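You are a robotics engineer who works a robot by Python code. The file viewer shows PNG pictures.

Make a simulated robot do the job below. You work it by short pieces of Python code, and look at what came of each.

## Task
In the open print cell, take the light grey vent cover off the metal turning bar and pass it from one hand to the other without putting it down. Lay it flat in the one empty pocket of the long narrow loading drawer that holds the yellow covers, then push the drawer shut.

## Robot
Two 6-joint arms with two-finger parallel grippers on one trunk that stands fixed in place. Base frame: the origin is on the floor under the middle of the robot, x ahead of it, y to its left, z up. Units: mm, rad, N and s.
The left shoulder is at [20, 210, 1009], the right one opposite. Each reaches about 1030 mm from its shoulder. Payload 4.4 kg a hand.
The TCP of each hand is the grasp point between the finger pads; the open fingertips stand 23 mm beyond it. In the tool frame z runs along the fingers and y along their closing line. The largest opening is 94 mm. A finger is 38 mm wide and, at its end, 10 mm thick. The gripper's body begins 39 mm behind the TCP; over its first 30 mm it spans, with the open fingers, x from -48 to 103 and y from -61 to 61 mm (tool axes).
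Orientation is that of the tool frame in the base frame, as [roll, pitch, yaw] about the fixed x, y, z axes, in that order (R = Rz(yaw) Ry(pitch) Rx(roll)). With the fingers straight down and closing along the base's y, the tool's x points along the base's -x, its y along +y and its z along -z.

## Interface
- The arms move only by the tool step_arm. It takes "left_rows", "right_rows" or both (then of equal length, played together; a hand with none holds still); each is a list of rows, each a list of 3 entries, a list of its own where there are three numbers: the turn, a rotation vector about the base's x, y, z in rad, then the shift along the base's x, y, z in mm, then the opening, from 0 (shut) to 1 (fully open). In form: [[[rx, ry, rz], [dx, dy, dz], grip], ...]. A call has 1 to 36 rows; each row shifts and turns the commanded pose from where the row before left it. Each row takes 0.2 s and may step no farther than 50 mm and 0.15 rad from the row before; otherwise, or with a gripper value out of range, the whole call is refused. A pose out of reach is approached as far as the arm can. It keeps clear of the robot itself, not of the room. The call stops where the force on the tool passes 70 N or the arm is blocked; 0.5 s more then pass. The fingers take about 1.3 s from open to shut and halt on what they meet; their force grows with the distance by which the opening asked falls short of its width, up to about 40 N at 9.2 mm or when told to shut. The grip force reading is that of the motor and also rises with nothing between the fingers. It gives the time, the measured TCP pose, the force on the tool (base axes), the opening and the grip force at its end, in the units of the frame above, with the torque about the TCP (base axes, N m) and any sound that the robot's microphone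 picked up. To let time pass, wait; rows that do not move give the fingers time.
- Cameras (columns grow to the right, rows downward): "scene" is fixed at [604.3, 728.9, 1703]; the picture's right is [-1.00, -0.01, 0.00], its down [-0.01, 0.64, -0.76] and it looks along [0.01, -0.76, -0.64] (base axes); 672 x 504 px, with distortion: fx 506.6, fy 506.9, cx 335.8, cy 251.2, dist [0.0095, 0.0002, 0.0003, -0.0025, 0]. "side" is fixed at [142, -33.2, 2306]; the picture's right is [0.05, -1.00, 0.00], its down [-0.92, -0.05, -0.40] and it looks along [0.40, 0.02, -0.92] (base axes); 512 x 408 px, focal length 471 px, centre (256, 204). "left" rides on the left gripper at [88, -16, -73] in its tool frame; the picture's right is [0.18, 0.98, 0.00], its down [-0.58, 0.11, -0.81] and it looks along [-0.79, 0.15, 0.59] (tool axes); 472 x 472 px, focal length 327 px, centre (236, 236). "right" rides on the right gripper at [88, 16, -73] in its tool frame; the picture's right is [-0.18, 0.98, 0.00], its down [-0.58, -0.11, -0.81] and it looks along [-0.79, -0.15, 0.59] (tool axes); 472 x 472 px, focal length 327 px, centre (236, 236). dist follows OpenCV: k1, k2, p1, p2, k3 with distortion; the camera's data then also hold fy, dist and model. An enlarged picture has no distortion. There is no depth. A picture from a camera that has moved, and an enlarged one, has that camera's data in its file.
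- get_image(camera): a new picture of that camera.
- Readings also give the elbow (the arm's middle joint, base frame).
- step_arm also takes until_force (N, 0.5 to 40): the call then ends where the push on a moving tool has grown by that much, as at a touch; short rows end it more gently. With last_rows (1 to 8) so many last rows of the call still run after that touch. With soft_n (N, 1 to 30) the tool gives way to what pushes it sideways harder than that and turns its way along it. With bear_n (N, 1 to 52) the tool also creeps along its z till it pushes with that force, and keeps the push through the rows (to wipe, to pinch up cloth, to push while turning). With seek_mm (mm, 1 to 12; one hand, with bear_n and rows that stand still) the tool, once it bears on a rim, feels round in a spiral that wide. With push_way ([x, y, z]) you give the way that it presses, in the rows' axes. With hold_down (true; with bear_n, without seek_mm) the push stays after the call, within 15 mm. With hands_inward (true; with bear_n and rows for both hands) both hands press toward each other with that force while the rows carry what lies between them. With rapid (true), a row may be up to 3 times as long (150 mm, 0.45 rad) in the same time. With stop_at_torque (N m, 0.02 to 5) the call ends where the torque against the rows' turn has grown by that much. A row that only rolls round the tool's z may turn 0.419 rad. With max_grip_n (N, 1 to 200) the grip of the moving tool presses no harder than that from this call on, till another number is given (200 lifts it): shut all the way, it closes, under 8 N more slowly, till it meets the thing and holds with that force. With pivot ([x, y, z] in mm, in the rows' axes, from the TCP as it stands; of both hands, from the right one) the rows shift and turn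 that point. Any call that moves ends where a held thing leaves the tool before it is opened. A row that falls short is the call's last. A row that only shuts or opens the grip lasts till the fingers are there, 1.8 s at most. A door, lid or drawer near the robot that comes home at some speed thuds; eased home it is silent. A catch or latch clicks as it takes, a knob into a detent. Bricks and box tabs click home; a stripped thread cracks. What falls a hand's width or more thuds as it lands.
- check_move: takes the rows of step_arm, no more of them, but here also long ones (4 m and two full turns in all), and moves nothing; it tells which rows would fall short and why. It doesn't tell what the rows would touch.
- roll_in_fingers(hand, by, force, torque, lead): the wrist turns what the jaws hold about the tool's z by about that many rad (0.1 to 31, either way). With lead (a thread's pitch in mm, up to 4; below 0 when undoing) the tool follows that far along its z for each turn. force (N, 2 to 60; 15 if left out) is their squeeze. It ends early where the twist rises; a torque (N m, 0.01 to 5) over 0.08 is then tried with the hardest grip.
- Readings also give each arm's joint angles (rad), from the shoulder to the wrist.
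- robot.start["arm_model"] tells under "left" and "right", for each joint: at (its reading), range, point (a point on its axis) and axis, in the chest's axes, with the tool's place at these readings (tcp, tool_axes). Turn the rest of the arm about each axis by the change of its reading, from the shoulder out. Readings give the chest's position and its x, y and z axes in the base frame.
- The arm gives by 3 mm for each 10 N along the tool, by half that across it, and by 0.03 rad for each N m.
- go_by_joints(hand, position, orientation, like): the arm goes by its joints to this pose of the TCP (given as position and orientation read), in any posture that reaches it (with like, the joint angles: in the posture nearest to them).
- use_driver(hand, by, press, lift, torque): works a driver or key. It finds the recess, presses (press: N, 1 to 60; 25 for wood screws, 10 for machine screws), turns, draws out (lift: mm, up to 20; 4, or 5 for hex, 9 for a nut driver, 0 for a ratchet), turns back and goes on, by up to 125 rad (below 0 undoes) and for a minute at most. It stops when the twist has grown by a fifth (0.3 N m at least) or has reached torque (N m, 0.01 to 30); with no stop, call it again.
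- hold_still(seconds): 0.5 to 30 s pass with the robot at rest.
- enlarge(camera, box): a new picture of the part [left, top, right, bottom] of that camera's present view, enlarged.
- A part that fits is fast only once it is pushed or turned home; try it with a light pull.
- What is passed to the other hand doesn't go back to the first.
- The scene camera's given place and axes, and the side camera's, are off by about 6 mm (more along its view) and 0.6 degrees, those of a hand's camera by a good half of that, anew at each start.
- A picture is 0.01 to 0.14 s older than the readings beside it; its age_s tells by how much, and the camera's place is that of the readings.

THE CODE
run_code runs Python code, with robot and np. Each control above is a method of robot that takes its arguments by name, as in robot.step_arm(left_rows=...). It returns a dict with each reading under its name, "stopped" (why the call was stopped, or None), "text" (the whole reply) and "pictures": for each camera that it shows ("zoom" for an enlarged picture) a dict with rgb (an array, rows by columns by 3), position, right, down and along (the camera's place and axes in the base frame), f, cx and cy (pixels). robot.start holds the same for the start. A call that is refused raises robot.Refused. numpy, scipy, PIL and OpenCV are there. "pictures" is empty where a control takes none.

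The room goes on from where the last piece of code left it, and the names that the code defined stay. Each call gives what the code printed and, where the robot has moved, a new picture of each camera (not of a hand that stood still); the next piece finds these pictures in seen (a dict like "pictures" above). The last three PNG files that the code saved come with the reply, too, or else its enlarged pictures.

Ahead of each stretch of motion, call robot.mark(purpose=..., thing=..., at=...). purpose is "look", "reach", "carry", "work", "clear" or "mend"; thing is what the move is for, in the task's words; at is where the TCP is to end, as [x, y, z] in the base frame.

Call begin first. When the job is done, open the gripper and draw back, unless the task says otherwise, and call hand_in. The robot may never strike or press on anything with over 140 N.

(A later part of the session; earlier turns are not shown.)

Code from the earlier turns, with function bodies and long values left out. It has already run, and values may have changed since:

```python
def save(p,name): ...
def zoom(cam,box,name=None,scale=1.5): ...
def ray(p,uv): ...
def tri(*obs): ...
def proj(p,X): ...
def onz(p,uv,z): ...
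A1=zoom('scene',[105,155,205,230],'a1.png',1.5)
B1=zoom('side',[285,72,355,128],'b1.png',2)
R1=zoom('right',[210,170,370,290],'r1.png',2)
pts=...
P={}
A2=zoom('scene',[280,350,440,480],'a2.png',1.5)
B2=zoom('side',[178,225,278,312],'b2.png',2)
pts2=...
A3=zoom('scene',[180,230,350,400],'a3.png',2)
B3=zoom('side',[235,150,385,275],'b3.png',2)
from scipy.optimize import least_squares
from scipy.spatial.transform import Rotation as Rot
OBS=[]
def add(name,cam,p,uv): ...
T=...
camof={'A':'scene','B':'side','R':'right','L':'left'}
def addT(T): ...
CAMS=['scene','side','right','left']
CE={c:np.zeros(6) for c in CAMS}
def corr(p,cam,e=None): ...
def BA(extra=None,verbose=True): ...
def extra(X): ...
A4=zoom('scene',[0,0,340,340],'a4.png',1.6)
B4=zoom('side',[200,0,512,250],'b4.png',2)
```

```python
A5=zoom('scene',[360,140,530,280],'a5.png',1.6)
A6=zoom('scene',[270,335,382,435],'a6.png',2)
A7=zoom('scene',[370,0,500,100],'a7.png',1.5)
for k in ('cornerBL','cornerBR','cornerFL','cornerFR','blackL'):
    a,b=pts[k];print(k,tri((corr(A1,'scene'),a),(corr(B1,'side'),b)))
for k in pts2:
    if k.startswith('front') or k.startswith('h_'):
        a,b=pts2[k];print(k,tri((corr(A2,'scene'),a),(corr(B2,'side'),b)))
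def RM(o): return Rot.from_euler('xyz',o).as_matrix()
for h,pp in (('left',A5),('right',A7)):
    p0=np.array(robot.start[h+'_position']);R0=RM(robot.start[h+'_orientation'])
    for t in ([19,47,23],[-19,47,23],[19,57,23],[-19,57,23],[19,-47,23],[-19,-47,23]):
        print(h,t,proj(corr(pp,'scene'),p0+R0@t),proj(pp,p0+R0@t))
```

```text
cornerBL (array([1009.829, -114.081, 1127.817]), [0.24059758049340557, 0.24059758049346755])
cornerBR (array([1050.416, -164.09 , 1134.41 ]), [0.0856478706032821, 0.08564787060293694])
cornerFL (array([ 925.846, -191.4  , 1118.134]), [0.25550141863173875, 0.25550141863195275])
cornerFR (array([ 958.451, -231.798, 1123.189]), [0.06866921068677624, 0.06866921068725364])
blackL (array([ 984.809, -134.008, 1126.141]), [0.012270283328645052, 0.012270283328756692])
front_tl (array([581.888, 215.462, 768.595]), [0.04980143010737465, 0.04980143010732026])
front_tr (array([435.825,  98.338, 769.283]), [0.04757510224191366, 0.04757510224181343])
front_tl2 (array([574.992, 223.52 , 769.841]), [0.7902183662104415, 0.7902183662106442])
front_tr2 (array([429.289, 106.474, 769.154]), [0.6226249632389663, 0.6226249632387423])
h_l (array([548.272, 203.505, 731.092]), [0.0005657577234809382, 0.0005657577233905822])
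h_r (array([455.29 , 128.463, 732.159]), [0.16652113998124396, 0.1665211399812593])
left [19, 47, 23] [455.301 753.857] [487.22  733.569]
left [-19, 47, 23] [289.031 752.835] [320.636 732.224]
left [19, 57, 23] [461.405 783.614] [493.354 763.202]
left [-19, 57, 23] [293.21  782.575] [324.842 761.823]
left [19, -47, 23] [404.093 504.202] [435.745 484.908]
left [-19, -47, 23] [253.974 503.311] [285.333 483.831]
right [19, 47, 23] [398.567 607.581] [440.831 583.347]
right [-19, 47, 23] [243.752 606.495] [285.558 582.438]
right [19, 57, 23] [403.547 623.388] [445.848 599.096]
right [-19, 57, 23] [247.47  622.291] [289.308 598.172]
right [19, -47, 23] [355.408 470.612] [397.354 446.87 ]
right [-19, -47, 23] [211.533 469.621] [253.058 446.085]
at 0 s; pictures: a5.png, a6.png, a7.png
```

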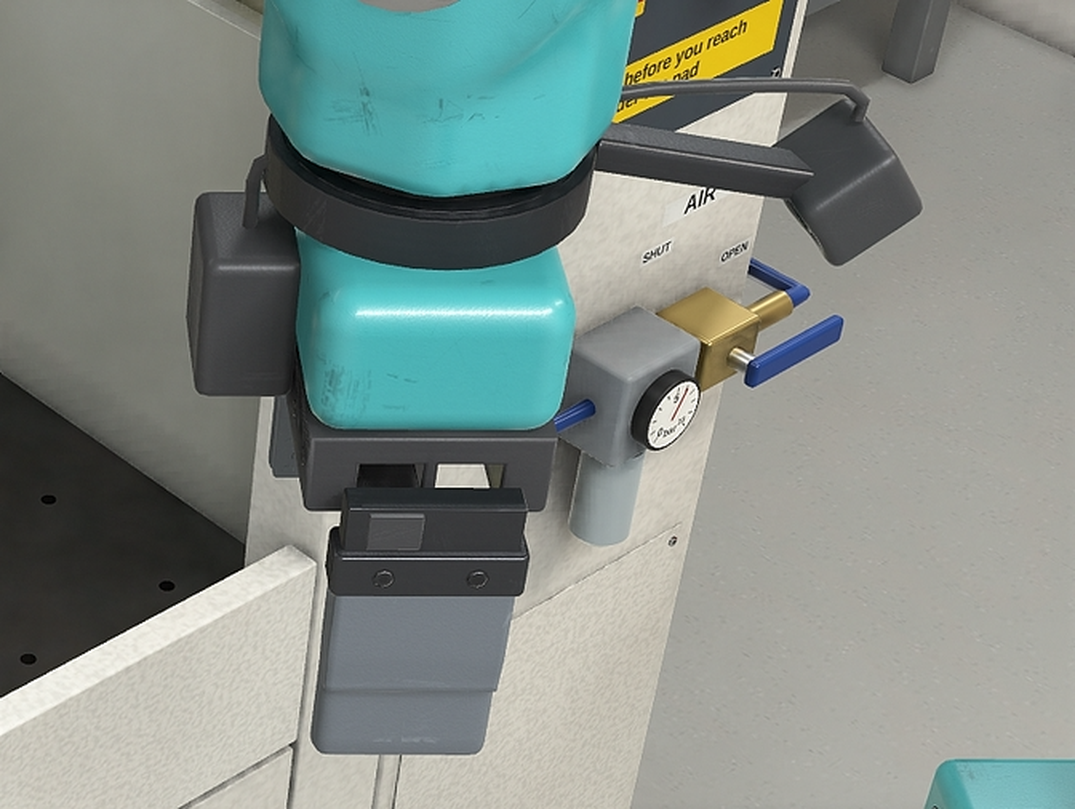

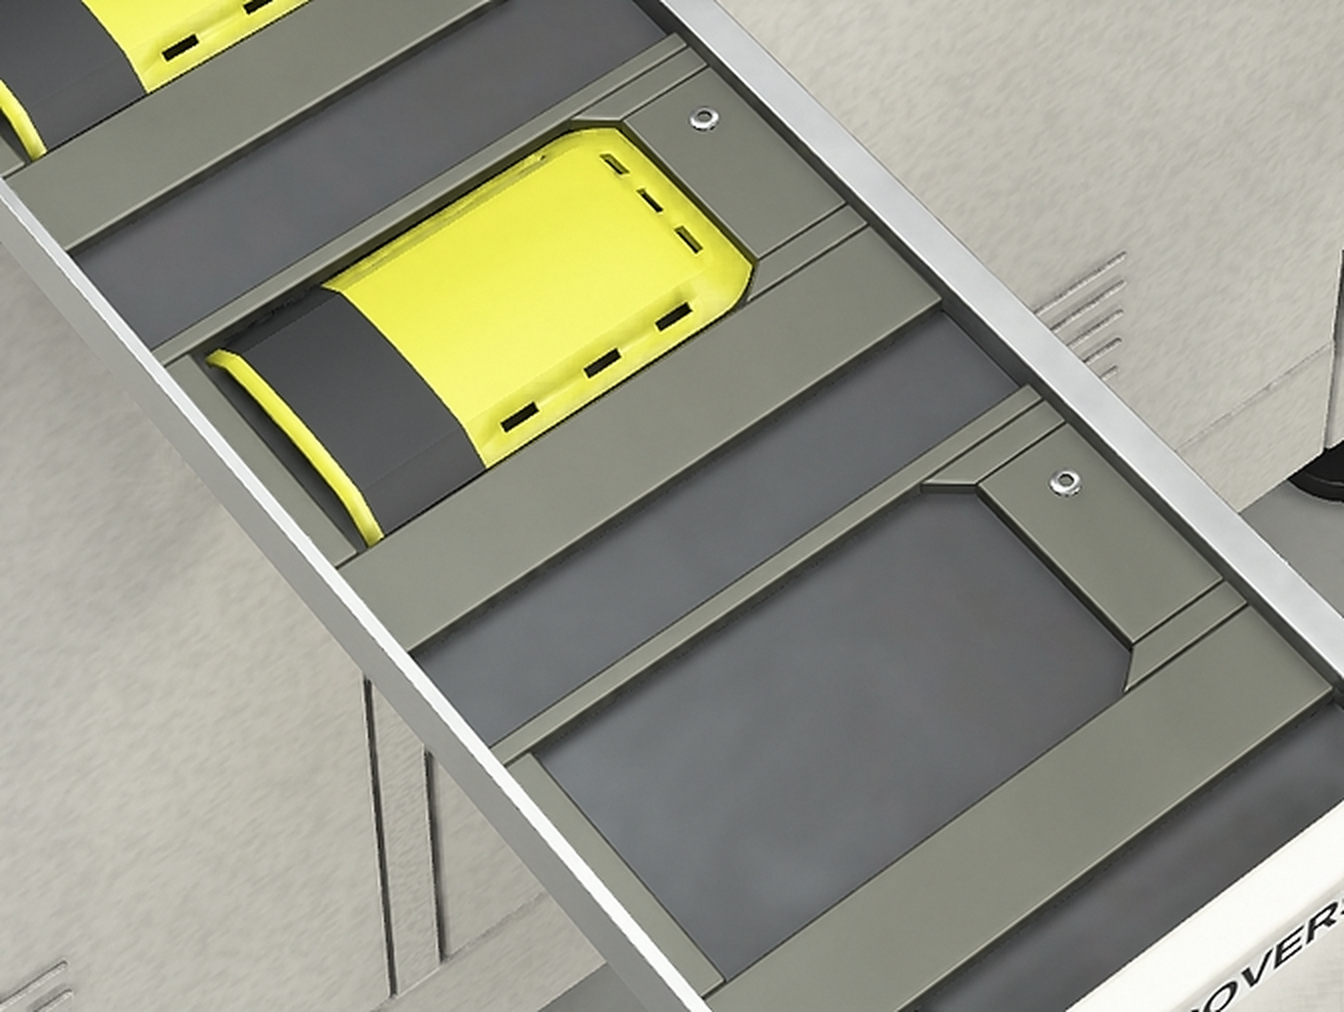

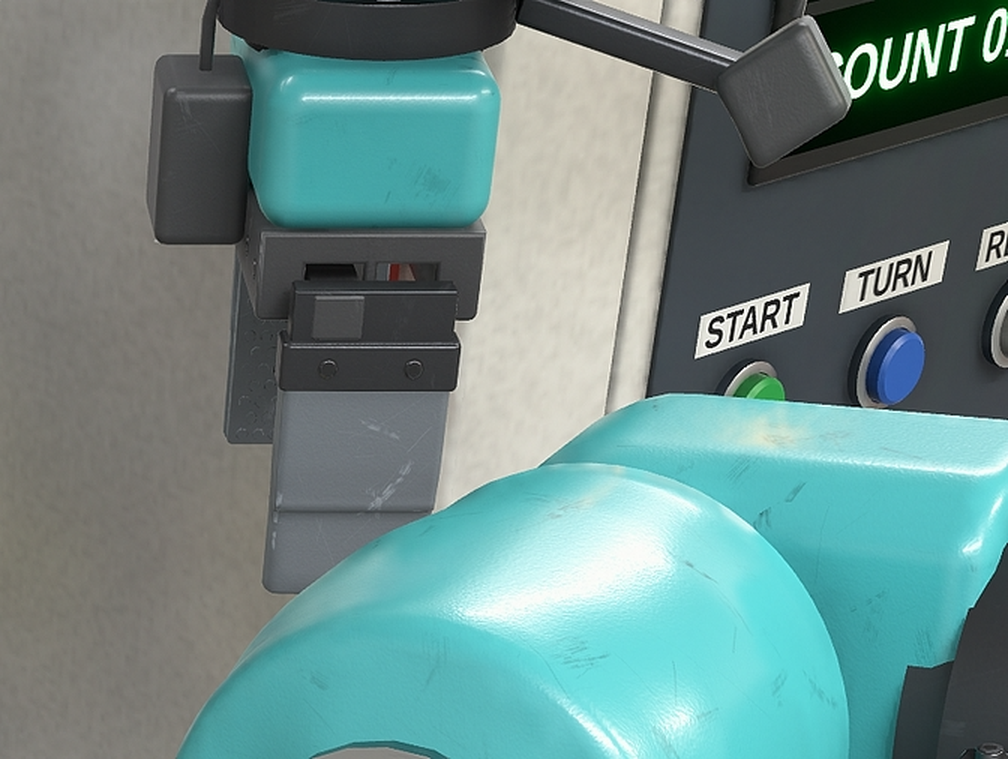

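```python
AM=robot.start['arm_model'];CH=np.array(robot.start['chest position'])
def fk(h,q,allp=False):
    m=AM[h];R=np.eye(3);t=np.zeros(3);Ps=[]
    for i in range(7):
        p=np.array(m['point'][i]);a=np.array(m['axis'][i]);Ps.append(R@p+t+CH)
        if np.linalg.norm(a)<.5: continue
        Ri=Rot.from_rotvec(a/np.linalg.norm(a)*(q[i]-m['at'][i])).as_matrix()
        t=t+R@(p-Ri@p);R=R@Ri
    pos=R@np.array(m['tcp'])+t+CH;Rt=R@np.array(m['tool_axes']).T
    return (pos,Rt,np.array(Ps)) if allp else (pos,Rt)
IDX=[0,1,3,4,5,6]
def ik(h,p,R,q0):
    rg=np.array(AM[h]['range'])[IDX]
    def f(x):
        q=np.zeros(7);q[IDX]=x;pp,RR=fk(h,q)
        return np.concatenate([pp-p,300*Rot.from_matrix(RR@R.T).as_rotvec()])
    s=least_squares(f,np.clip(np.array(q0)[IDX],rg[:,0]+1e-4,rg[:,1]-1e-4),bounds=(rg[:,0],rg[:,1]))
    q=np.zeros(7);q[IDX]=s.x;return q,np.linalg.norm(s.fun)
def allik(h,p,R,n=40):
    rg=np.array(AM[h]['range']);rs=np.random.RandomState(0);out=[]
    for i in range(n):
        q,e=ik(h,p,R,rs.uniform(rg[:,0],rg[:,1]))
        if e<.5 and not any(np.abs(q-o).max()<.02 for o in out): out.append(q)
    return out
def frame(z,y):
    z=np.array(z,float);z/=np.linalg.norm(z);y=np.array(y,float);y-=z*(y@z);y/=np.linalg.norm(y);return np.array([np.cross(y,z),y,z]).T
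nc=np.array([-.122,0,1]);nc/=np.linalg.norm(nc)
for yaw in (15,27,39):
  for sg in (1,-1):
    d=np.array([np.cos(np.radians(yaw)),np.sin(np.radians(yaw)),0]);d[2]=-(d@nc)/nc[2]
    R=frame(d,sg*nc)
    for q in allik('right',np.array([937,-189,1123.]),R,25): print(yaw,sg,q,fk('right',q,True)[2][3])
print(tri((corr(A1,'scene'),(452,202)),(corr(B1,'side'),(730,360))))
A8=zoom('scene',[300,0,600,400],'a8.png',1.5)
B8=zoom('side',[310,220,512,408],'b8.png',2)
```

```text
15 1 [ 0.057  0.949  0.     1.     2.4    0.521 -1.261] [ 422.934 -313.961 1225.192]
15 1 [-0.102  0.932  0.     1.217 -0.317 -0.624  1.466] [ 417.444 -256.129 1253.455]
15 -1 [-0.102  0.932  0.     1.217 -0.317 -0.624 -1.676] [ 417.442 -256.119 1253.46 ]
15 -1 [0.057 0.949 0.    1.    2.4   0.521 1.881] [ 422.933 -313.954 1225.197]
27 1 [ 0.058  0.971  0.     0.859  1.888  0.569 -0.769] [ 428.223 -311.53  1216.256]
27 1 [-0.039  0.941  0.     1.222 -0.748 -0.678  1.806] [ 421.38 -278.74 1241.46]
27 -1 [-0.039  0.941  0.     1.222 -0.748 -0.678 -1.336] [ 421.376 -278.733 1241.47 ]
27 -1 [0.058 0.971 0.    0.859 1.888 0.569 2.372] [ 428.219 -311.527 1216.266]
39 1 [ 0.063  1.023  0.     0.701  1.552  0.732 -0.437] [ 439.379 -306.683 1195.279]
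39 1 [ 0.028  0.978  0.     1.145 -1.148 -0.781  2.121] [ 430.352 -298.818 1217.863]
39 -1 [ 0.028  0.978  0.     1.145 -1.148 -0.781 -1.02 ] [ 430.344 -298.813 1217.879]
39 -1 [0.063 1.023 0.    0.702 1.552 0.732 2.704] [ 439.371 -306.684 1195.297]
(array([1009.622, -222.294, 1121.243]), [0.19341239025085719, 0.19341239025116283])
at 0 s; pictures: a8.png, b8.png
```

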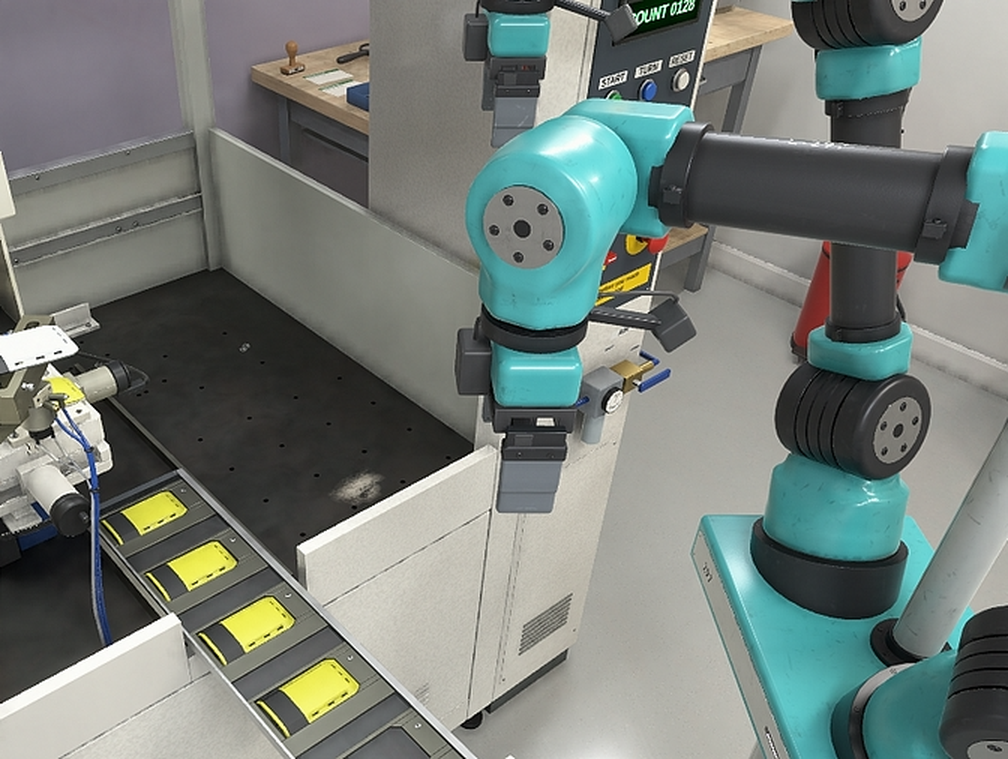

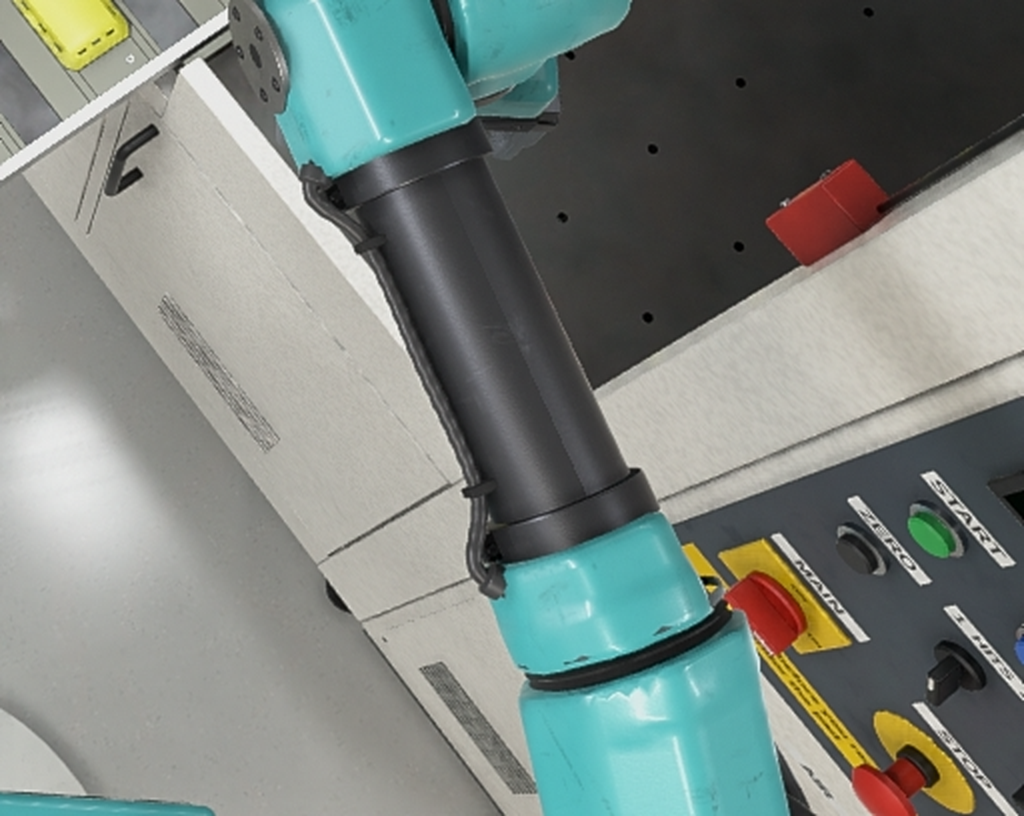

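```python
cs=lambda p:corr(p,'scene');cb=lambda p:corr(p,'side')
w,e=tri((cs(A8),(298,545)),(cb(B8),(199,58)));print('wall R notch',w,e)
print('wall R end',onz(cs(A8),(488,448),w[2]))
print('wall L notch front',tri((cs(A3),(523,583)),(cb(B3),(339,289))), 'R notch front',tri((cs(A3),(911,373)),(cb(B3),(562,562))))
print('wall L end',onz(cb(B4),(145,455),w[2]))
print('start btn',tri((cs(A7),(760,388)),(cb(B8),(930,535))))
print('slot bracket top',tri((cs(A4),(286,493)),(cb(B4),(268,274))))
print('printer bar L',tri((cs(A4),(160,298)),(cb(B4),(484,95))),tri((cs(A4),(328,252)),(cb(B4),(596,208))))
print('hose tie',tri((cs(A3),(233,42)),(corr(R1,'right'),(682,381))),tri((cs(A3),(254,168)),(corr(R1,'right'),(725,274))))
def slerp(R0,R1,t): return Rot.from_rotvec(t*Rot.from_matrix(R1@R0.T).as_rotvec()).as_matrix()@R0
pr=np.array(robot.start['right_position']);Rr=RM(robot.start['right_orientation']);qr=np.array(robot.start['right_joint angles'])
def gframe(yaw,sg):
    d=np.array([np.cos(np.radians(yaw)),np.sin(np.radians(yaw)),0]);d[2]=-(d@nc)/nc[2]
    return frame(d,sg*nc)
for sg in (1,-1):
    R1_=gframe(30,sg);p1=np.array([937,-189,1123.])-R1_[:,2]*70
    q=qr.copy();print('sg',sg,np.linalg.norm(Rot.from_matrix(R1_@Rr.T).as_rotvec()))
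    for t in np.linspace(0,1,11):
        q,e=ik('right',pr+(p1-pr)*t,slerp(Rr,R1_,t),q);J=fk('right',q,True)[2];print(round(t,1),q,round(e,1),np.round(J[3]),np.round(J[5]))
```

```text
wall R notch [ 694.283 -230.747  776.322] [0.15194121906806624, 0.15194121906811206]
wall R end [ 410.908 -450.108  776.322]
wall L notch front (array([835.595, -93.606, 771.55 ]), [0.19281472153073217, 0.19281472153070933]) R notch front (array([ 684.641, -216.638,  771.819]), [0.5659468362023674, 0.5659468362024808])
wall L end [1048.365   67.708  776.322]
start btn (array([ 288.772, -515.244, 1291.525]), [0.8527617865522434, 0.852761786552366])
slot bracket top (array([1020.556,  -55.109, 1153.316]), [0.8418205432224497, 0.8418205432225153])
printer bar L (array([1172.315, -240.188, 1228.258]), [0.9498401039536182, 0.9498401039535719]) (array([1054.957, -336.421, 1226.965]), [0.9477012914451527, 0.9477012914449516])
hose tie (array([ 925.781, -154.191, 1003.523]), [0.3772127892914062, 0.3772127892913742]) (array([ 920.819, -132.369,  960.533]), [0.12872011705833422, 0.1287201170585004])
sg 1 1.8813611299948223
0.0 [-0.455  0.111  0.     1.482 -0.317  1.702  0.439] 0.0 [ 103. -330. 1455.] [ 466. -252. 1542.]
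0.1 [-0.378  0.141  0.     1.476 -0.228  1.512  0.449] 0.0 [ 119. -330. 1451.] [ 490. -275. 1514.]
0.2 [-0.306  0.175  0.     1.476 -0.127  1.32   0.442] 0.0 [ 136. -331. 1447.] [ 513. -295. 1481.]
0.3 [-0.24   0.217  0.     1.477 -0.009  1.129  0.414] 0.0 [ 156. -332. 1441.] [ 535. -312. 1444.]
0.4 [-0.178  0.267  0.     1.471  0.139  0.948  0.353] 0.0 [ 180. -334. 1432.] [ 557. -326. 1402.]
0.5 [-0.121  0.33   0.     1.451  0.333  0.789  0.245] 0.0 [ 209. -336. 1419.] [ 580. -336. 1356.]
0.6 [-0.065  0.405  0.     1.412  0.59   0.667  0.073] 0.0 [ 241. -338. 1402.] [ 604. -341. 1307.]
0.7 [-0.008  0.494  0.     1.354  0.917  0.598 -0.166] 0.0 [ 277. -343. 1378.] [ 630. -341. 1255.]
0.8 [ 0.05   0.595  0.     1.287  1.284  0.589 -0.442] 0.0 [ 315. -349. 1346.] [ 658. -336. 1202.]
0.9 [ 0.098  0.709  0.     1.216  1.64   0.633 -0.701] 0.0 [ 354. -354. 1306.] [ 690. -326. 1149.]
1.0 [ 0.128  0.836  0.     1.128  1.941  0.712 -0.891] 0.0 [ 391. -352. 1258.] [ 724. -312. 1097.]
sg -1 2.4977071248070093
0.0 [-0.455  0.111  0.     1.482 -0.317  1.702  0.439] 0.0 [ 103. -330. 1455.] [ 466. -252. 1542.]
0.1 [-0.451  0.128  0.     1.575 -0.473  1.481  0.319] 0.0 [ 110. -326. 1454.] [ 477. -233. 1513.]
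0.2 [-0.431  0.144  0.     1.678 -0.635  1.237  0.242] 0.0 [ 118. -325. 1453.] [ 486. -220. 1479.]
0.3 [-0.389  0.166  0.     1.783 -0.83   0.977  0.217] 0.0 [ 128. -324. 1451.] [ 497. -213. 1438.]
0.4 [-0.319  0.198  0.     1.882 -1.114  0.713  0.284] 0.0 [ 145. -326. 1446.] [ 510. -213. 1392.]
0.5 [-0.202  0.247  0.     1.949 -1.606  0.475  0.538] 0.0 [ 171. -333. 1435.] [ 529. -219. 1343.]
0.6 [-0.049  0.327  0.     1.904 -2.397  0.327  1.06 ] 0.0 [ 209. -349. 1415.] [ 553. -230. 1291.]
0.7 [ 0.002  0.434  0.     1.772 -2.862  0.332  1.326] 24.8 [ 253. -350. 1391.] [ 588. -229. 1253.]
0.8 [-0.016  0.544  0.     1.654 -2.862  0.371  1.182] 79.8 [ 297. -336. 1366.] [ 631. -209. 1233.]
0.9 [-0.027  0.659  0.     1.5   -2.862  0.347  1.029] 135.5 [ 338. -320. 1335.] [ 678. -195. 1216.]
1.0 [-0.029  0.787  0.     1.283 -2.862  0.23   0.852] 190.1 [ 380. -304. 1295.] [ 732. -188. 1204.]
at 0 s; pictures: none, as the robot has not moved
```

```python
print(tri((cs(A7),(393,271)),(cb(B8),(850,235))))
for z in (1200,1250,1300,1350,1400,1450):
    print(z,[np.round(onz(cb(B8),uv,z)[:2]) for uv in ((767,222),(853,160),(888,198),(806,265),(850,240),(822,186))])
for z in (800,900,1000,1100): print(z,onz(cb(B8),(595,392),z),onz(cb(B8),(660,500),z))
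for z in (1400,1500,1600,1700): print(z,onz(cb(B8),(1024,135),z),onz(cb(B8),(1024,352),z))
B9=zoom('side',[430,235,512,300],'b9.png',1.5)
```

```text
(array([ 417.716, -470.552, 1341.029]), [1.6919331112021503, 1.691933111202137])
1200 [array([ 465., -491.]), array([ 504., -542.]), array([ 483., -559.]), array([ 442., -509.]), array([ 457., -535.]), array([ 487., -523.])]
1250 [array([ 450., -470.]), array([ 487., -519.]), array([ 467., -535.]), array([ 428., -488.]), array([ 443., -512.]), array([ 472., -501.])]
1300 [array([ 435., -449.]), array([ 471., -496.]), array([ 452., -511.]), array([ 414., -466.]), array([ 429., -490.]), array([ 456., -479.])]
1350 [array([ 421., -428.]), array([ 454., -473.]), array([ 436., -488.]), array([ 401., -445.]), array([ 414., -467.]), array([ 440., -457.])]
1400 [array([ 406., -407.]), array([ 438., -450.]), array([ 421., -464.]), array([ 387., -423.]), array([ 400., -444.]), array([ 425., -434.])]
1450 [array([ 392., -387.]), array([ 422., -427.]), array([ 405., -440.]), array([ 374., -401.]), array([ 386., -421.]), array([ 409., -412.])]
800 [ 445.478 -518.191  800.   ] [ 371.273 -559.385  800.   ]
900 [ 425.298 -485.864  900.   ] [ 356.03  -524.317  900.   ]
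1000 [ 405.118 -453.537 1000.   ] [ 340.787 -489.249 1000.   ]
1100 [ 384.938 -421.21  1100.   ] [ 325.544 -454.182 1100.   ]
1400 [ 455.029 -530.205 1400.   ] [ 353.84  -515.083 1400.   ]
1500 [ 420.382 -475.068 1500.   ] [ 330.4  -461.62 1500.  ]
1600 [ 385.735 -419.93  1600.   ] [ 306.959 -408.157 1600.   ]
1700 [ 351.088 -364.792 1700.   ] [ 283.518 -354.694 1700.   ]
at 0 s; pictures: b9.png
```

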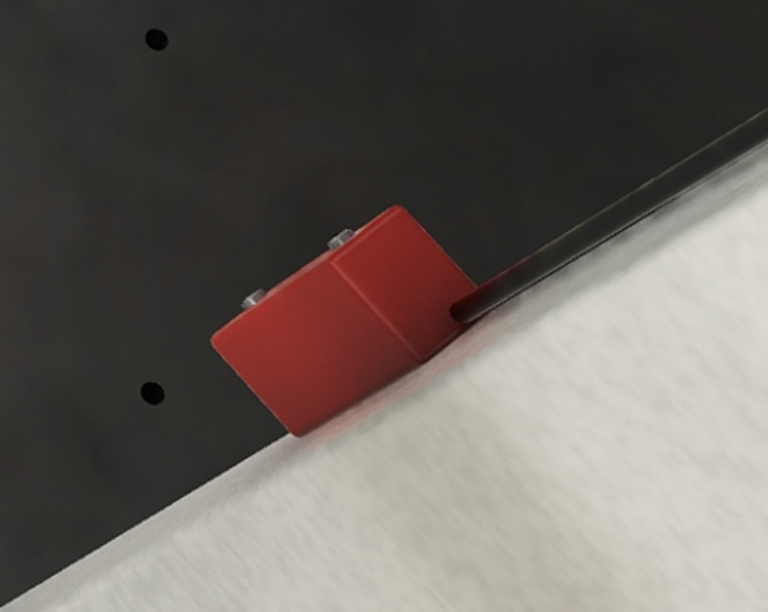

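```python
ST=dict(robot.start)
def pose(h): return np.array(ST[h+'_position'],float),RM(ST[h+'_orientation'])
def ease(n,a=.25):
    t=(np.arange(n)+.5)/n;v=np.minimum(1,np.minimum(t,1-t)/a);v=np.sin(v*np.pi/2);s=np.cumsum(v);return s/s[-1]
def bez(Pc,t):
    Pc=[np.array(p,float) for p in Pc]
    while len(Pc)>1: Pc=[a+(b-a)*t for a,b in zip(Pc[:-1],Pc[1:])]
    return Pc[0]
def traj(h,p1,R1,n,g0,g1=None,via=(),rot_end=1.0,start=None,a=.25):
    p0,R0=start or pose(h);g1=g0 if g1 is None else g1
    return [(p0,R0,g0)]+[(bez([p0,*via,p1],t),slerp(R0,R1,min(1,t/rot_end)),g0+(g1-g0)*t) for t in ease(n,a)]
def rows(T):
    out=[]
    for (p0,R0,_),(p1,R1,g) in zip(T[:-1],T[1:]):
        out.append([Rot.from_matrix(R1@R0.T).as_rotvec().tolist(),(p1-p0).tolist(),float(g)])
    print('max step',round(max(np.linalg.norm(r[1]) for r in out),1),round(max(np.linalg.norm(r[0]) for r in out),3),len(out))
    return out
def sim(h,T,every=2,q=None):
    q=np.array(ST[h+'_joint angles']) if q is None else q
    for i,(p,R,g) in enumerate(T):
        q,e=ik(h,p,R,q);J=fk(h,q,True)[2]
        if i%every==0 or i==len(T)-1: print(i,np.round(p),np.round(q,2),round(e,1),'elb',np.round(J[3]),'wr',np.round(J[5]))
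    return q
def step(**k):
    r=robot.step_arm(**k);ST.update({a:b for a,b in r.items() if a!='pictures'});print(r['text']);return r
Rg=gframe(27,1);pg=np.array([937,-190,1122.])
pre=pg-Rg[:,2]*62
T=traj('right',pre,Rg,19,1.0,0.5,via=[[640,-190,1230],pre-Rg[:,2]*60+[-20,25,0]])
sim('right',T);rw=rows(T);print(robot.check_move(right_rows=rw)['text'])
```

```text
0 [ 466. -252. 1365.] [-0.45  0.11  0.    1.48 -0.32  1.7   0.44] 0.0 elb [ 103. -330. 1455.] wr [ 466. -252. 1542.]
2 [ 488. -245. 1348.] [-0.43  0.13  0.    1.49 -0.28  1.61  0.45] 0.0 elb [ 113. -328. 1453.] wr [ 480. -255. 1525.]
4 [ 542. -230. 1306.] [-0.35  0.19  0.    1.5  -0.19  1.36  0.47] 0.0 elb [ 140. -323. 1448.] wr [ 516. -266. 1478.]
6 [ 607. -219. 1259.] [-0.27  0.27  0.    1.51 -0.06  1.07  0.45] 0.0 elb [ 178. -321. 1436.] wr [ 555. -282. 1416.]
8 [ 668. -214. 1216.] [-0.18  0.36  0.    1.49  0.14  0.82  0.36] 0.0 elb [ 220. -320. 1419.] wr [ 591. -298. 1351.]
10 [ 726. -213. 1178.] [-0.11  0.46  0.    1.42  0.43  0.63  0.17] 0.0 elb [ 265. -322. 1393.] wr [ 625. -310. 1286.]
12 [ 778. -214. 1148.] [-0.03  0.57  0.    1.33  0.85  0.54 -0.14] 0.0 elb [ 308. -329. 1359.] wr [ 656. -318. 1223.]
14 [ 824. -216. 1127.] [ 0.04  0.68  0.    1.23  1.33  0.54 -0.5 ] 0.0 elb [ 346. -340. 1320.] wr [ 684. -318. 1167.]
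16 [ 861. -218. 1116.] [ 0.1   0.78  0.    1.17  1.76  0.6  -0.81] 0.0 elb [ 376. -347. 1282.] wr [ 709. -309. 1121.]
18 [ 880. -218. 1115.] [ 0.12  0.83  0.    1.14  2.    0.67 -0.95] 0.0 elb [ 391. -348. 1260.] wr [ 723. -299. 1099.]
19 [ 882. -218. 1115.] [ 0.12  0.84  0.    1.14  2.03  0.68 -0.97] 0.0 elb [ 393. -348. 1257.] wr [ 725. -298. 1096.]
max step 41.0 0.122 19
every row is in reach
at 0 s; pictures: scene, side
```

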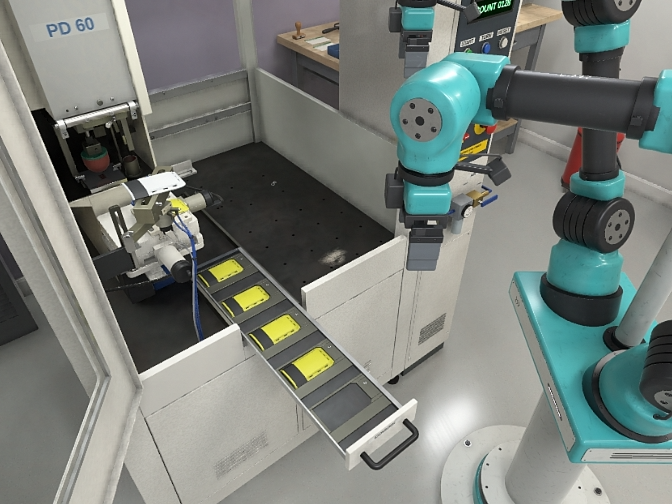

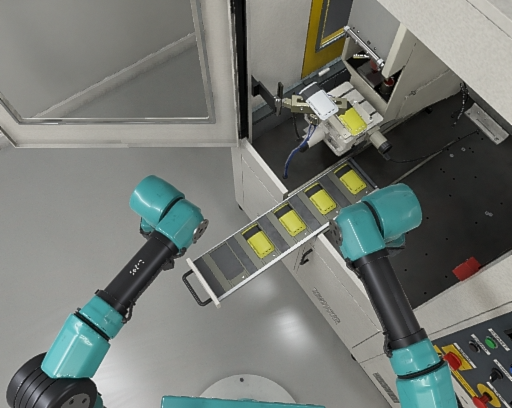

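```python
robot.mark(purpose='reach',thing='light grey vent cover',at=pg.tolist())
r=step(right_rows=rw)
R10=zoom('right',[100,0,372,272],'r10.png',2)
A10=zoom('scene',[110,140,270,260],'a10.png',2)
B10=zoom('side',[280,70,390,158],'b10.png',2)
```

```text
time_s: 4.3
left_position: [497.5, 182.6, 1278.8]
left_orientation: [-3.141, -0.001, -3.141]
left_wrist_force: [0.4, 0.2, -0.6]
left_torque: [0.02, -0.01, -0.02]
left_finger_gap: 93.9
left_grasp_force: 0.1
left_joint angles: [-0.49, 0.199, 0.0, 1.646, -0.309, 1.471, 0.548]
left_elbow: [136.3, 306.6, 1451.8]
right_position: [883.5, -218.5, 1116.3]
right_orientation: [1.463, 0.055, 2.04]
right_wrist_force: [0.3, 0.5, -0.5]
right_torque: [0.0, 0.02, 0.0]
right_finger_gap: 47.9
right_grasp_force: 0.1
right_joint angles: [0.119, 0.843, 0.0, 1.133, 2.019, 0.677, -0.958]
right_elbow: [394.2, -347.2, 1256.2]
right joints allow a turn about the tool's z of: [3.84, -1.92]
chest position: [-0.3, -0.6, 1008.4]
chest axes: [[1.0, 0.0, 0.0], [0.0, 1.0, 0.0], [0.0, 0.0, 1.0]]
at 4 s; pictures: scene, right, side, r10.png, a10.png, b10.png
```

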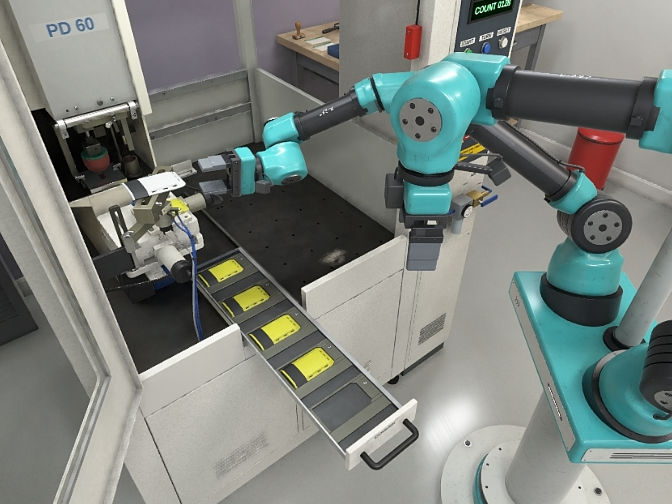

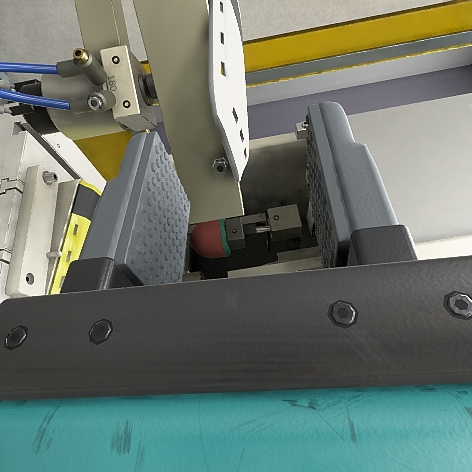

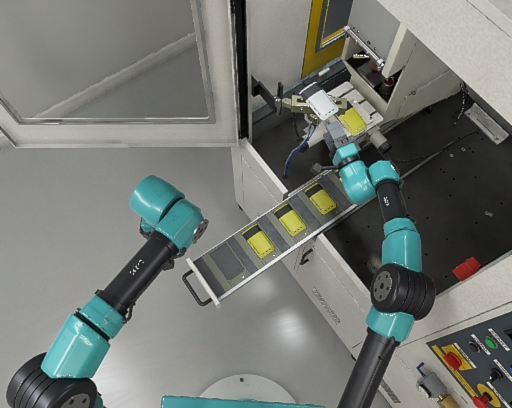

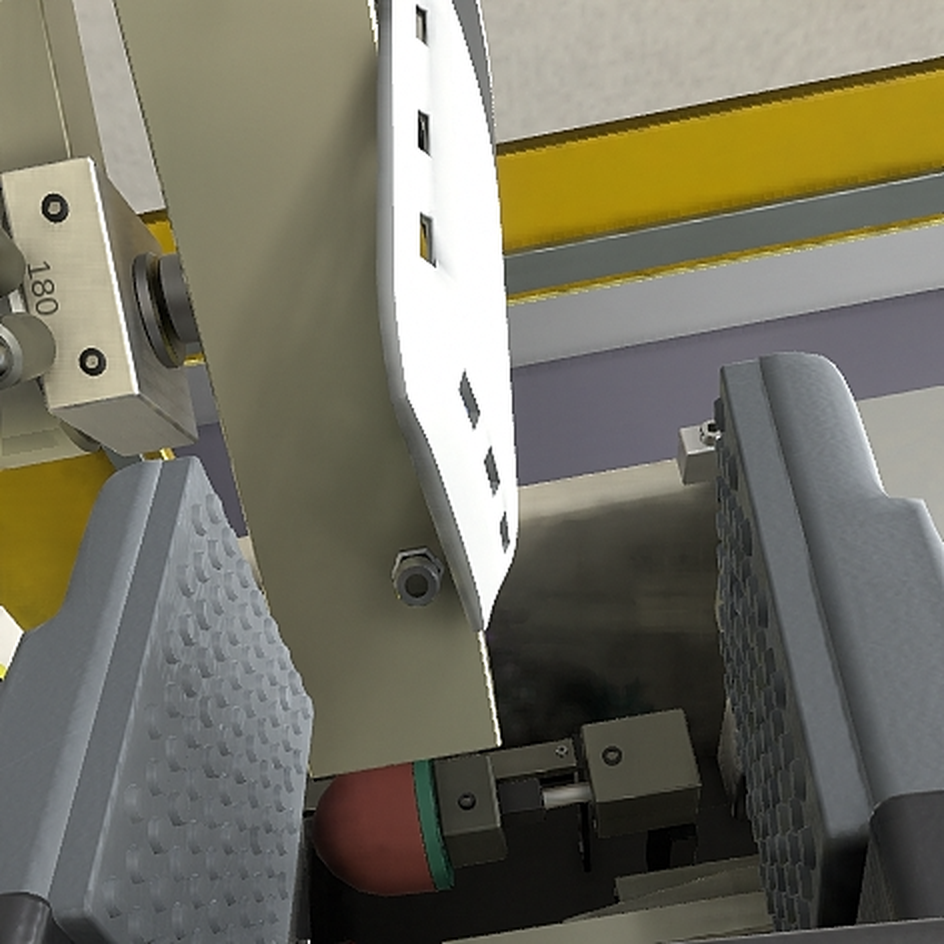

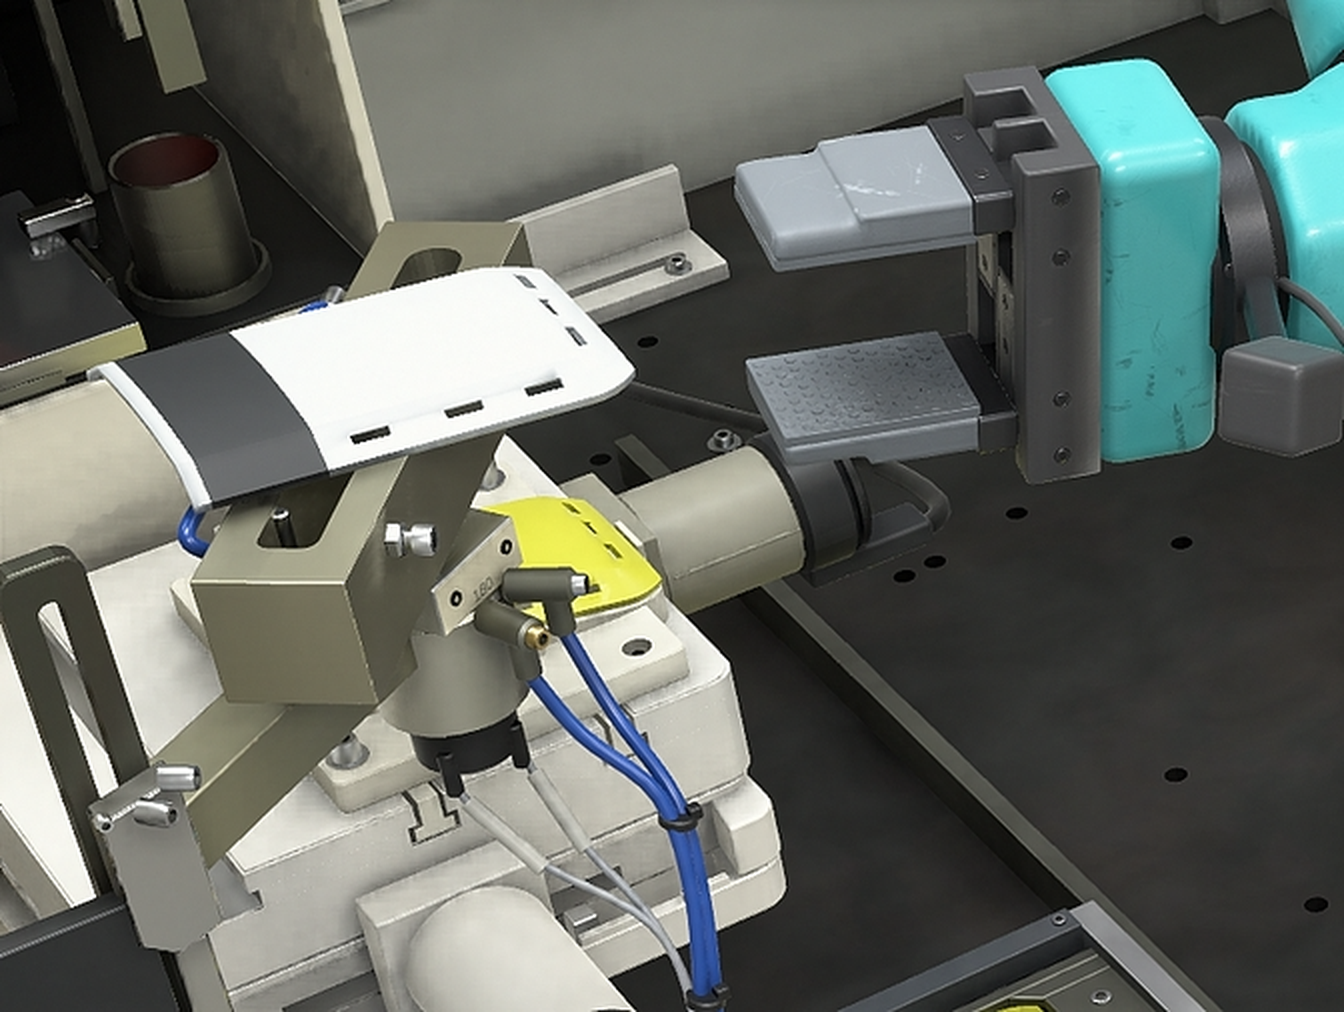

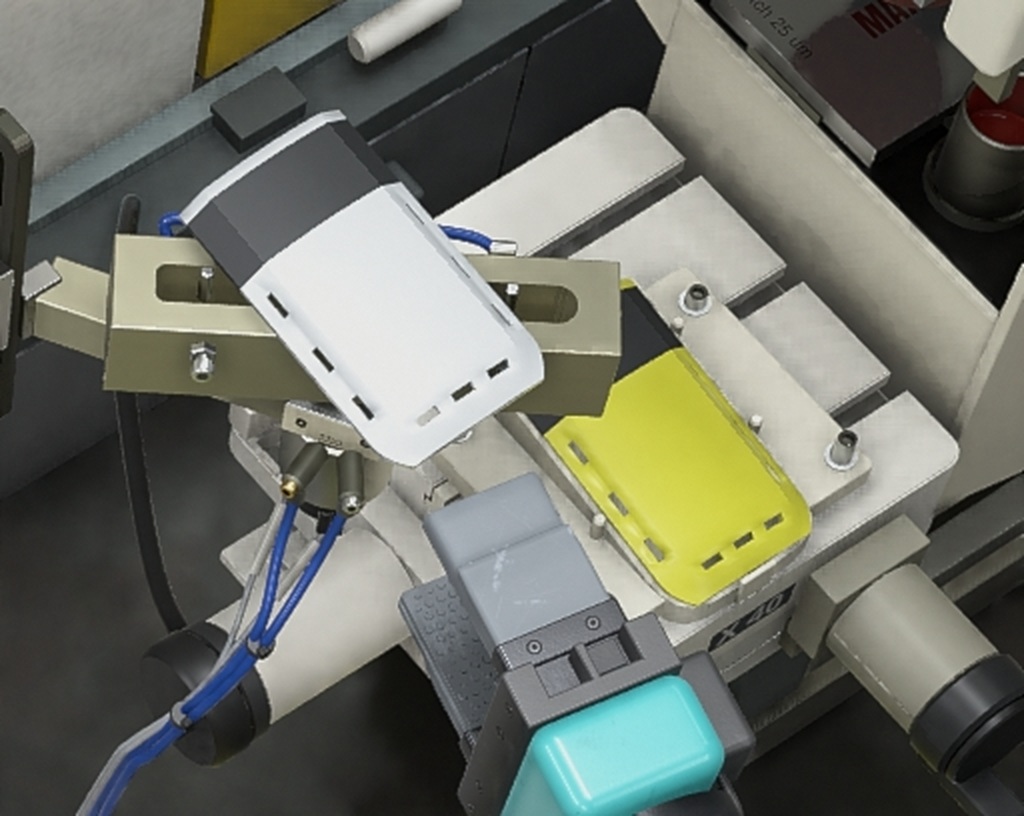

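```python
addT({'ventL1':dict(R10=(421,24)),'ventL2':dict(R10=(423,133)),'ventL3':dict(R10=(427,240)),'ventE1':dict(R10=(470,398)),'ventE2':dict(R10=(491,468)),'ventE3':dict(R10=(505,530)),
'screw1':dict(R10=(55,208)),'bar_d':dict(R10=(499,745)),'screw2':dict(R10=(92,361),A1=(657,503)),
'f1':dict(A10=(786,446),B10=(402,594),R10=(197,457)),'f2':dict(A10=(747,360),R10=(313,708)),'f3':dict(A10=(777,271),R10=(720,364)),
'fs1':dict(A10=(959,137),B10=(593,623)),'fs2':dict(A10=(981,174),B10=(535,646))})
p10,R10_=pose('right')
def extra2(X):
    t=lambda k:R10_.T@(X[k]-p10)
    return np.concatenate([extra(X),(t('f1')-[18.5,-23.9,22.5])/.8,(t('f2')-[-18.5,-23.9,22.5])/.8,(t('f3')-[18.5,23.9,22.5])/.8,[(t('fs1')[0]+t('fs2')[0])/1.0]])
Q=BA(extra2)
for k in ('f1','f2','f3','fs1','fs2'): print(k,R10_.T@(Q[k]-p10))
cr=lambda p:corr(p,'right');cl=lambda p:corr(p,'left')
for k in ('cornerBL','cornerBR','cornerFL','cornerFR','blackL'):
    a,b=pts[k];Q[k]=tri((cs(A1),a),(cb(B1),b))[0];print(k,Q[k],proj(cr(R10),Q[k]))
f1=tri((cs(A1),(572,495)),(cb(B1),(244,561)))[0];print('fitting1',f1)
o,d=ray(cr(R10),(416,585));print('fitting2',o+d*(f1[0]-o[0])/d[0])
```

```text
cost 41.9110589949625 273
scene [-2.349  0.55  -1.034] [0.106 0.374 0.085]
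side [-1.09   0.86   1.587] [-0.39   0.062 -0.473]
right [-0.7    1.378  8.465] [-0.024 -0.311  0.088]
left [ 1.492 -0.483  5.649] [-0.053  0.372  0.095]
bar_a [1014.4  -94.4 1116. ] [0.7 0.6 0.6] [0.7, 1.0]
bar_b [ 978.2  -94.4 1115.9] [0.6 0.6 0.6] [0.9, 1.1]
bar_b_low [ 978.6  -94.1 1080.3] [0.7 0.6 0.7] [0.3, 0.4]
bar_c [1014.7 -259.4 1115.9] [0.6 0.5 0.6] [0.5, 0.5]
bar_d [ 977.8 -259.4 1115.9] [0.6 0.5 0.5] [0.6, 2.2, 1.7]
brass [ 961.2 -158.9 1052.8] [0.6 0.5 0.7] [0.8, 1.4, 1.3]
ch_far1 [573.7  30.8 719.5] [1.3 1.3 2.1] [2.6, 2.4]
ch_far2 [562.1  30.7 720.5] [1.3 1.3 2.1] [1.0, 1.0]
ch_near1 [528.8  73.5 720.5] [1.3 1.4 2.1] [0.5, 0.5]
ch_near2 [530.5  84.4 719.2] [1.3 1.4 2.1] [0.1, 0.1]
f1 [ 897.7 -191.6 1093.1] [0.5 0.4 0.5] [8.0, 1.3, 0.7]
f2 [ 914.4 -224.6 1095.3] [0.5 0.4 0.5] [1.0, 0.7]
f3 [ 891.8 -191.3 1142.6] [0.5 0.4 0.5] [1.2, 0.4]
fs1 [ 853.9 -242.5 1152.2] [0.6 0.5 0.7] [0.4, 0.6]
fs2 [ 845.2 -224.9 1151.5] [0.6 0.5 0.7] [0.1, 0.2]
pk_far_back [660.7 100.  718.6] [1.3 1.3 2. ] [2.9, 2.1, 1.1]
pk_near_back [617.8 154.4 718.3] [1.4 1.4 2. ] [0.1, 0.1]
s0 [ 911.  -436.7  727.3] [1.4 1.4 2. ] [0.3, 0.5, 0.3]
s1 [ 891.8 -402.9  720.3] [1.3 1.2 1.7] [0.5, 0.3, 0.2]
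s2 [ 802.8 -292.9  720.3] [1.2 1.1 1.7] [0.5, 0.6, 0.3]
s3 [ 713.9 -182.6  720.3] [1.1 1.1 1.7] [0.1, 0.4, 0.4]
s4 [626.1 -73.6 720.3] [1.2 1.2 1.7] [0.5, 0.4]
screw [541.9  30.4 720.4] [1.3 1.3 1.7] [0.6, 0.5]
screw1 [ 981.2 -161.6 1063.2] [0.6 0.4 0.6] [0.5, 0.8, 1.5, 0.3]
screw2 [ 973.7 -183.3 1064.2] [0.7 0.4 0.6] [0.9, 1.4]
silver [ 954.4 -179.9 1055.2] [0.6 0.5 0.7] [0.5, 0.7, 0.4]
ventE1 [ 947.5 -196.  1120.6] [0.5 0.4 0.5] [0.9, 1.2, 0.6]
ventE2 [ 956.6 -207.1 1122.1] [0.6 0.4 0.5] [1.6, 1.1, 0.8]
ventE3 [ 965.6 -218.4 1122.9] [0.6 0.4 0.5] [0.3, 0.2, 0.2]
ventL1 [ 985.4 -147.3 1122.7] [0.6 0.5 0.5] [0.4, 0.6, 0.2]
ventL2 [ 967.1 -162.6 1120.2] [0.6 0.4 0.5] [0.3, 0.2, 0.3]
ventL3 [ 951.1 -175.9 1118.2] [0.5 0.4 0.5] [1.1, 1.3, 1.3]
y3e1 [ 717.  -142.9  722.7] [1.1 1.1 1.8] [0.3, 0.3, 0.0, 0.4]
y3e2 [ 726.4 -154.1  722.9] [1.1 1.1 1.8] [0.9, 0.2, 0.3, 1.0]
y3e3 [ 735.5 -165.6  722.4] [1.1 1.1 1.8] [1.6, 0.7, 0.1, 1.1]
y3v1 [755.7 -95.2 718.8] [1.2 1.2 1.9] [0.6, 1.6, 2.1]
y3v2 [ 736.7 -109.2  720.2] [1.2 1.1 1.8] [0.5, 1.0, 1.1]
y3v3 [ 720.  -121.4  722.4] [1.2 1.2 1.9] [0.7, 2.1, 2.5]
y4e1 [629.2 -34.9 723.6] [1.2 1.2 2. ] [0.1, 0.1]
y4e2 [638.  -46.  723.7] [1.2 1.2 2. ] [0.2, 0.1]
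y4e3 [647.1 -57.1 723.3] [1.2 1.2 2. ] [0.2, 0.1]
y4v1 [666.6  13.8 720.5] [1.2 1.2 1.9] [0.5, 1.3, 0.8]
y4v2 [648.4  -1.1 720. ] [1.2 1.2 2. ] [0.3, 0.3]
y4v3 [632.  -14.6 720.5] [1.2 1.2 2. ] [0.2, 0.1]
f1 [ 18.821 -24.761  22.287]
f2 [-18.194 -24.591  22.298]
f3 [19.04  25.129 22.51 ]
fs1 [ -9.989  39.154 -33.191]
fs2 [  9.68   39.554 -32.932]
cornerBL [1018.447 -115.211 1121.736] [ 380.29  -171.865]
cornerBR [1059.452 -165.628 1128.301] [467.21  187.382]
cornerFL [ 933.935 -193.133 1111.818] [400.232 398.55 ]
cornerFR [ 966.867 -233.871 1116.844] [483.401 627.531]
blackL [ 993.26  -135.29  1120.006] [389.017 -57.841]
fitting1 [ 967.065 -124.606 1107.621]
fitting2 [ 967.065 -224.895 1107.151]
at 4 s; pictures: none, as the robot has not moved
```

```python
def extra2(X):
    t=lambda k:R10_.T@(X[k]-p10)
    return np.concatenate([extra(X),(t('f1')-[18.7,-24.8,22.5])/.8,(t('f2')-[-18.7,-24.8,22.5])/.8,(t('f3')-[18.7,24.8,22.5])/.8,[(t('fs1')[0]+t('fs2')[0])/1.0]])
Q.update(BA(extra2,False));print(CE)
for k in ('cornerBL','cornerBR','cornerFL','cornerFR','blackL'):
    a,b=pts[k];Q[k]=tri((cs(A1),a),(cb(B1),b))[0]
O=(Q['cornerFL']+Q['cornerFR'])/2
es=(Q['cornerBL']+Q['cornerBR'])/2-O;es/=np.linalg.norm(es)
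et=(Q['cornerFL']-Q['cornerFR'])+(Q['cornerBL']-Q['cornerBR']);et-=es*(et@es);et/=np.linalg.norm(et)
en=np.cross(es,et);C=np.array([es,et,en]).T;print(O,'\n',C)
CM={}
for k in ['ventL1','ventL2','ventL3','ventE1','ventE2','ventE3','cornerBL','cornerBR','cornerFL','cornerFR','blackL']:
    CM[k]=C.T@(Q[k]-O);print(k,CM[k])
print('bar',Q['bar_b'],Q['bar_d'])
# black/white border profile: intersect rays with plane s = const
s0=CM['blackL'][0]
for uv in [(443,419),(443,413),(432,385),(420,358),(400,330),(378,300),(352,272),(326,247)]:
    o,d=ray(cs(A1),uv);o=C.T@(o-O);d=C.T@d;print('A',o+d*(s0-o[0])/d[0])
for uv in [(304,424),(345,381),(400,340),(440,313),(480,288),(527,262),(553,257)]:
    o,d=ray(cb(B1),uv);o=C.T@(o-O);d=C.T@d;print('B',o+d*(s0-o[0])/d[0])
for uv in [(509,673),(535,693),(577,703),(779,566),(778,535),(765,505),(553,257),(459,145),(211,312),(304,424)]:
    o,d=ray(cb(B1),uv);o=C.T@(o-O);d=C.T@d;print('outline',o+d*(0-o[2])/d[2])
```

```text
{'scene': array([-2.135,  0.774, -1.84 ,  0.002,  0.007,  0.001]), 'side': array([-1.047,  0.847,  0.605, -0.007,  0.001, -0.008]), 'right': array([-0.982,  1.489,  8.188,  0.   , -0.005,  0.001]), 'left': array([ 1.633, -0.563,  5.277, -0.001,  0.007,  0.002])}
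[ 950.472 -213.413 1114.109] 
 [[ 0.768 -0.627 -0.134]
 [ 0.634  0.773  0.017]
 [ 0.093 -0.098  0.991]]
ventL1 [69.663 28.518  4.731]
ventL2 [45.712 28.401  4.468]
ventL3 [24.77  28.287  4.441]
ventE1 [ 9.441 14.696  6.905]
ventE2 [9.537 0.233 7.028]
ventE3 [  9.413 -14.159   6.39 ]
cornerBL [115.332  32.683  -0.069]
cornerBR [115.472 -32.683   0.069]
cornerFL [ 0.033 26.332  0.069]
cornerFR [ -0.033 -26.332  -0.069]
blackL [83.078 33.102  1.243]
bar [ 978.242  -94.233 1115.721] [ 977.935 -259.372 1115.709]
A [83.078 32.671 -0.519]
A [83.078 33.095  1.24 ]
A [83.078 28.878  5.499]
A [83.078 24.025  9.109]
A [83.078 14.666 10.185]
A [83.078  4.22  11.144]
A [83.078 -8.855 10.091]
A [ 83.078 -22.377   8.127]
B [83.078 33.102  1.236]
B [83.078 23.218  8.688]
B [83.078  9.134 10.548]
B [83.078 -1.283 10.536]
B [ 83.078 -11.85    9.551]
B [ 83.078 -24.545   6.742]
B [ 83.078 -32.276   0.567]
outline [13.771 33.187  0.   ]
outline [ 7.078 31.664  0.   ]
outline [ 0.221 26.135  0.   ]
outline [ -0.132 -26.224   0.   ]
outline [  5.487 -30.429   0.   ]
outline [ 12.409 -32.519   0.   ]
outline [ 83.288 -32.522   0.   ]
outline [115.615 -32.817   0.   ]
outline [115.536  32.502   0.   ]
outline [83.537 32.626  0.   ]
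at 4 s; pictures: none, as the robot has not moved
```

```python
a=np.radians(12)
Rg=frame(C@[np.cos(a),-np.sin(a),0],en);pg=O+C@[6.5,18.5,4.4]
print(pg,[pg+Rg@t for t in ([-19,-15,23],[-19,-25,23],[-19,-6,23])])
robot.mark(purpose='reach',thing='light grey vent cover',at=pg.tolist())
T=traj('right',pg,Rg,7,0.5,0.32,a=.45)
r=step(right_rows=rows(T))
R11=zoom('right',[100,0,400,300],'r11.png',2)
A11=zoom('scene',[110,150,230,240],'a11.png',1.6)
B11=zoom('side',[285,72,365,136],'b11.png',2)
```

```text
[ 943.282 -194.912 1117.255] [array([ 974.17 , -201.479, 1106.401]), array([ 975.508, -201.653, 1096.492]), array([ 972.966, -201.323, 1115.319])]
max step 13.5 0.005 7
time_s: 6.1
left_position: [497.4, 182.6, 1278.8]
left_orientation: [-3.141, -0.001, -3.141]
left_wrist_force: [-0.5, 0.0, -0.2]
left_torque: [0.0, -0.02, 0.02]
left_finger_gap: 93.9
left_grasp_force: 0.1
left_joint angles: [-0.49, 0.199, 0.0, 1.646, -0.309, 1.471, 0.548]
left_elbow: [136.3, 306.6, 1451.8]
right_position: [942.8, -196.4, 1117.3]
right_orientation: [1.461, 0.073, 2.038]
right_wrist_force: [0.2, 0.2, -0.7]
right_torque: [0.02, -0.02, 0.0]
right_finger_gap: 29.6
right_grasp_force: 0.0
right_joint angles: [0.068, 0.991, 0.0, 0.826, 1.859, 0.579, -0.757]
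right_elbow: [430.1, -310.5, 1205.4]
right joints allow a turn about the tool's z of: [3.665, -2.269]
chest position: [-0.3, -0.6, 1008.4]
chest axes: [[1.0, 0.0, 0.0], [0.0, 1.0, 0.0], [0.0, 0.0, 1.0]]
at 6 s; pictures: scene, right, side, r11.png, a11.png, b11.png
```

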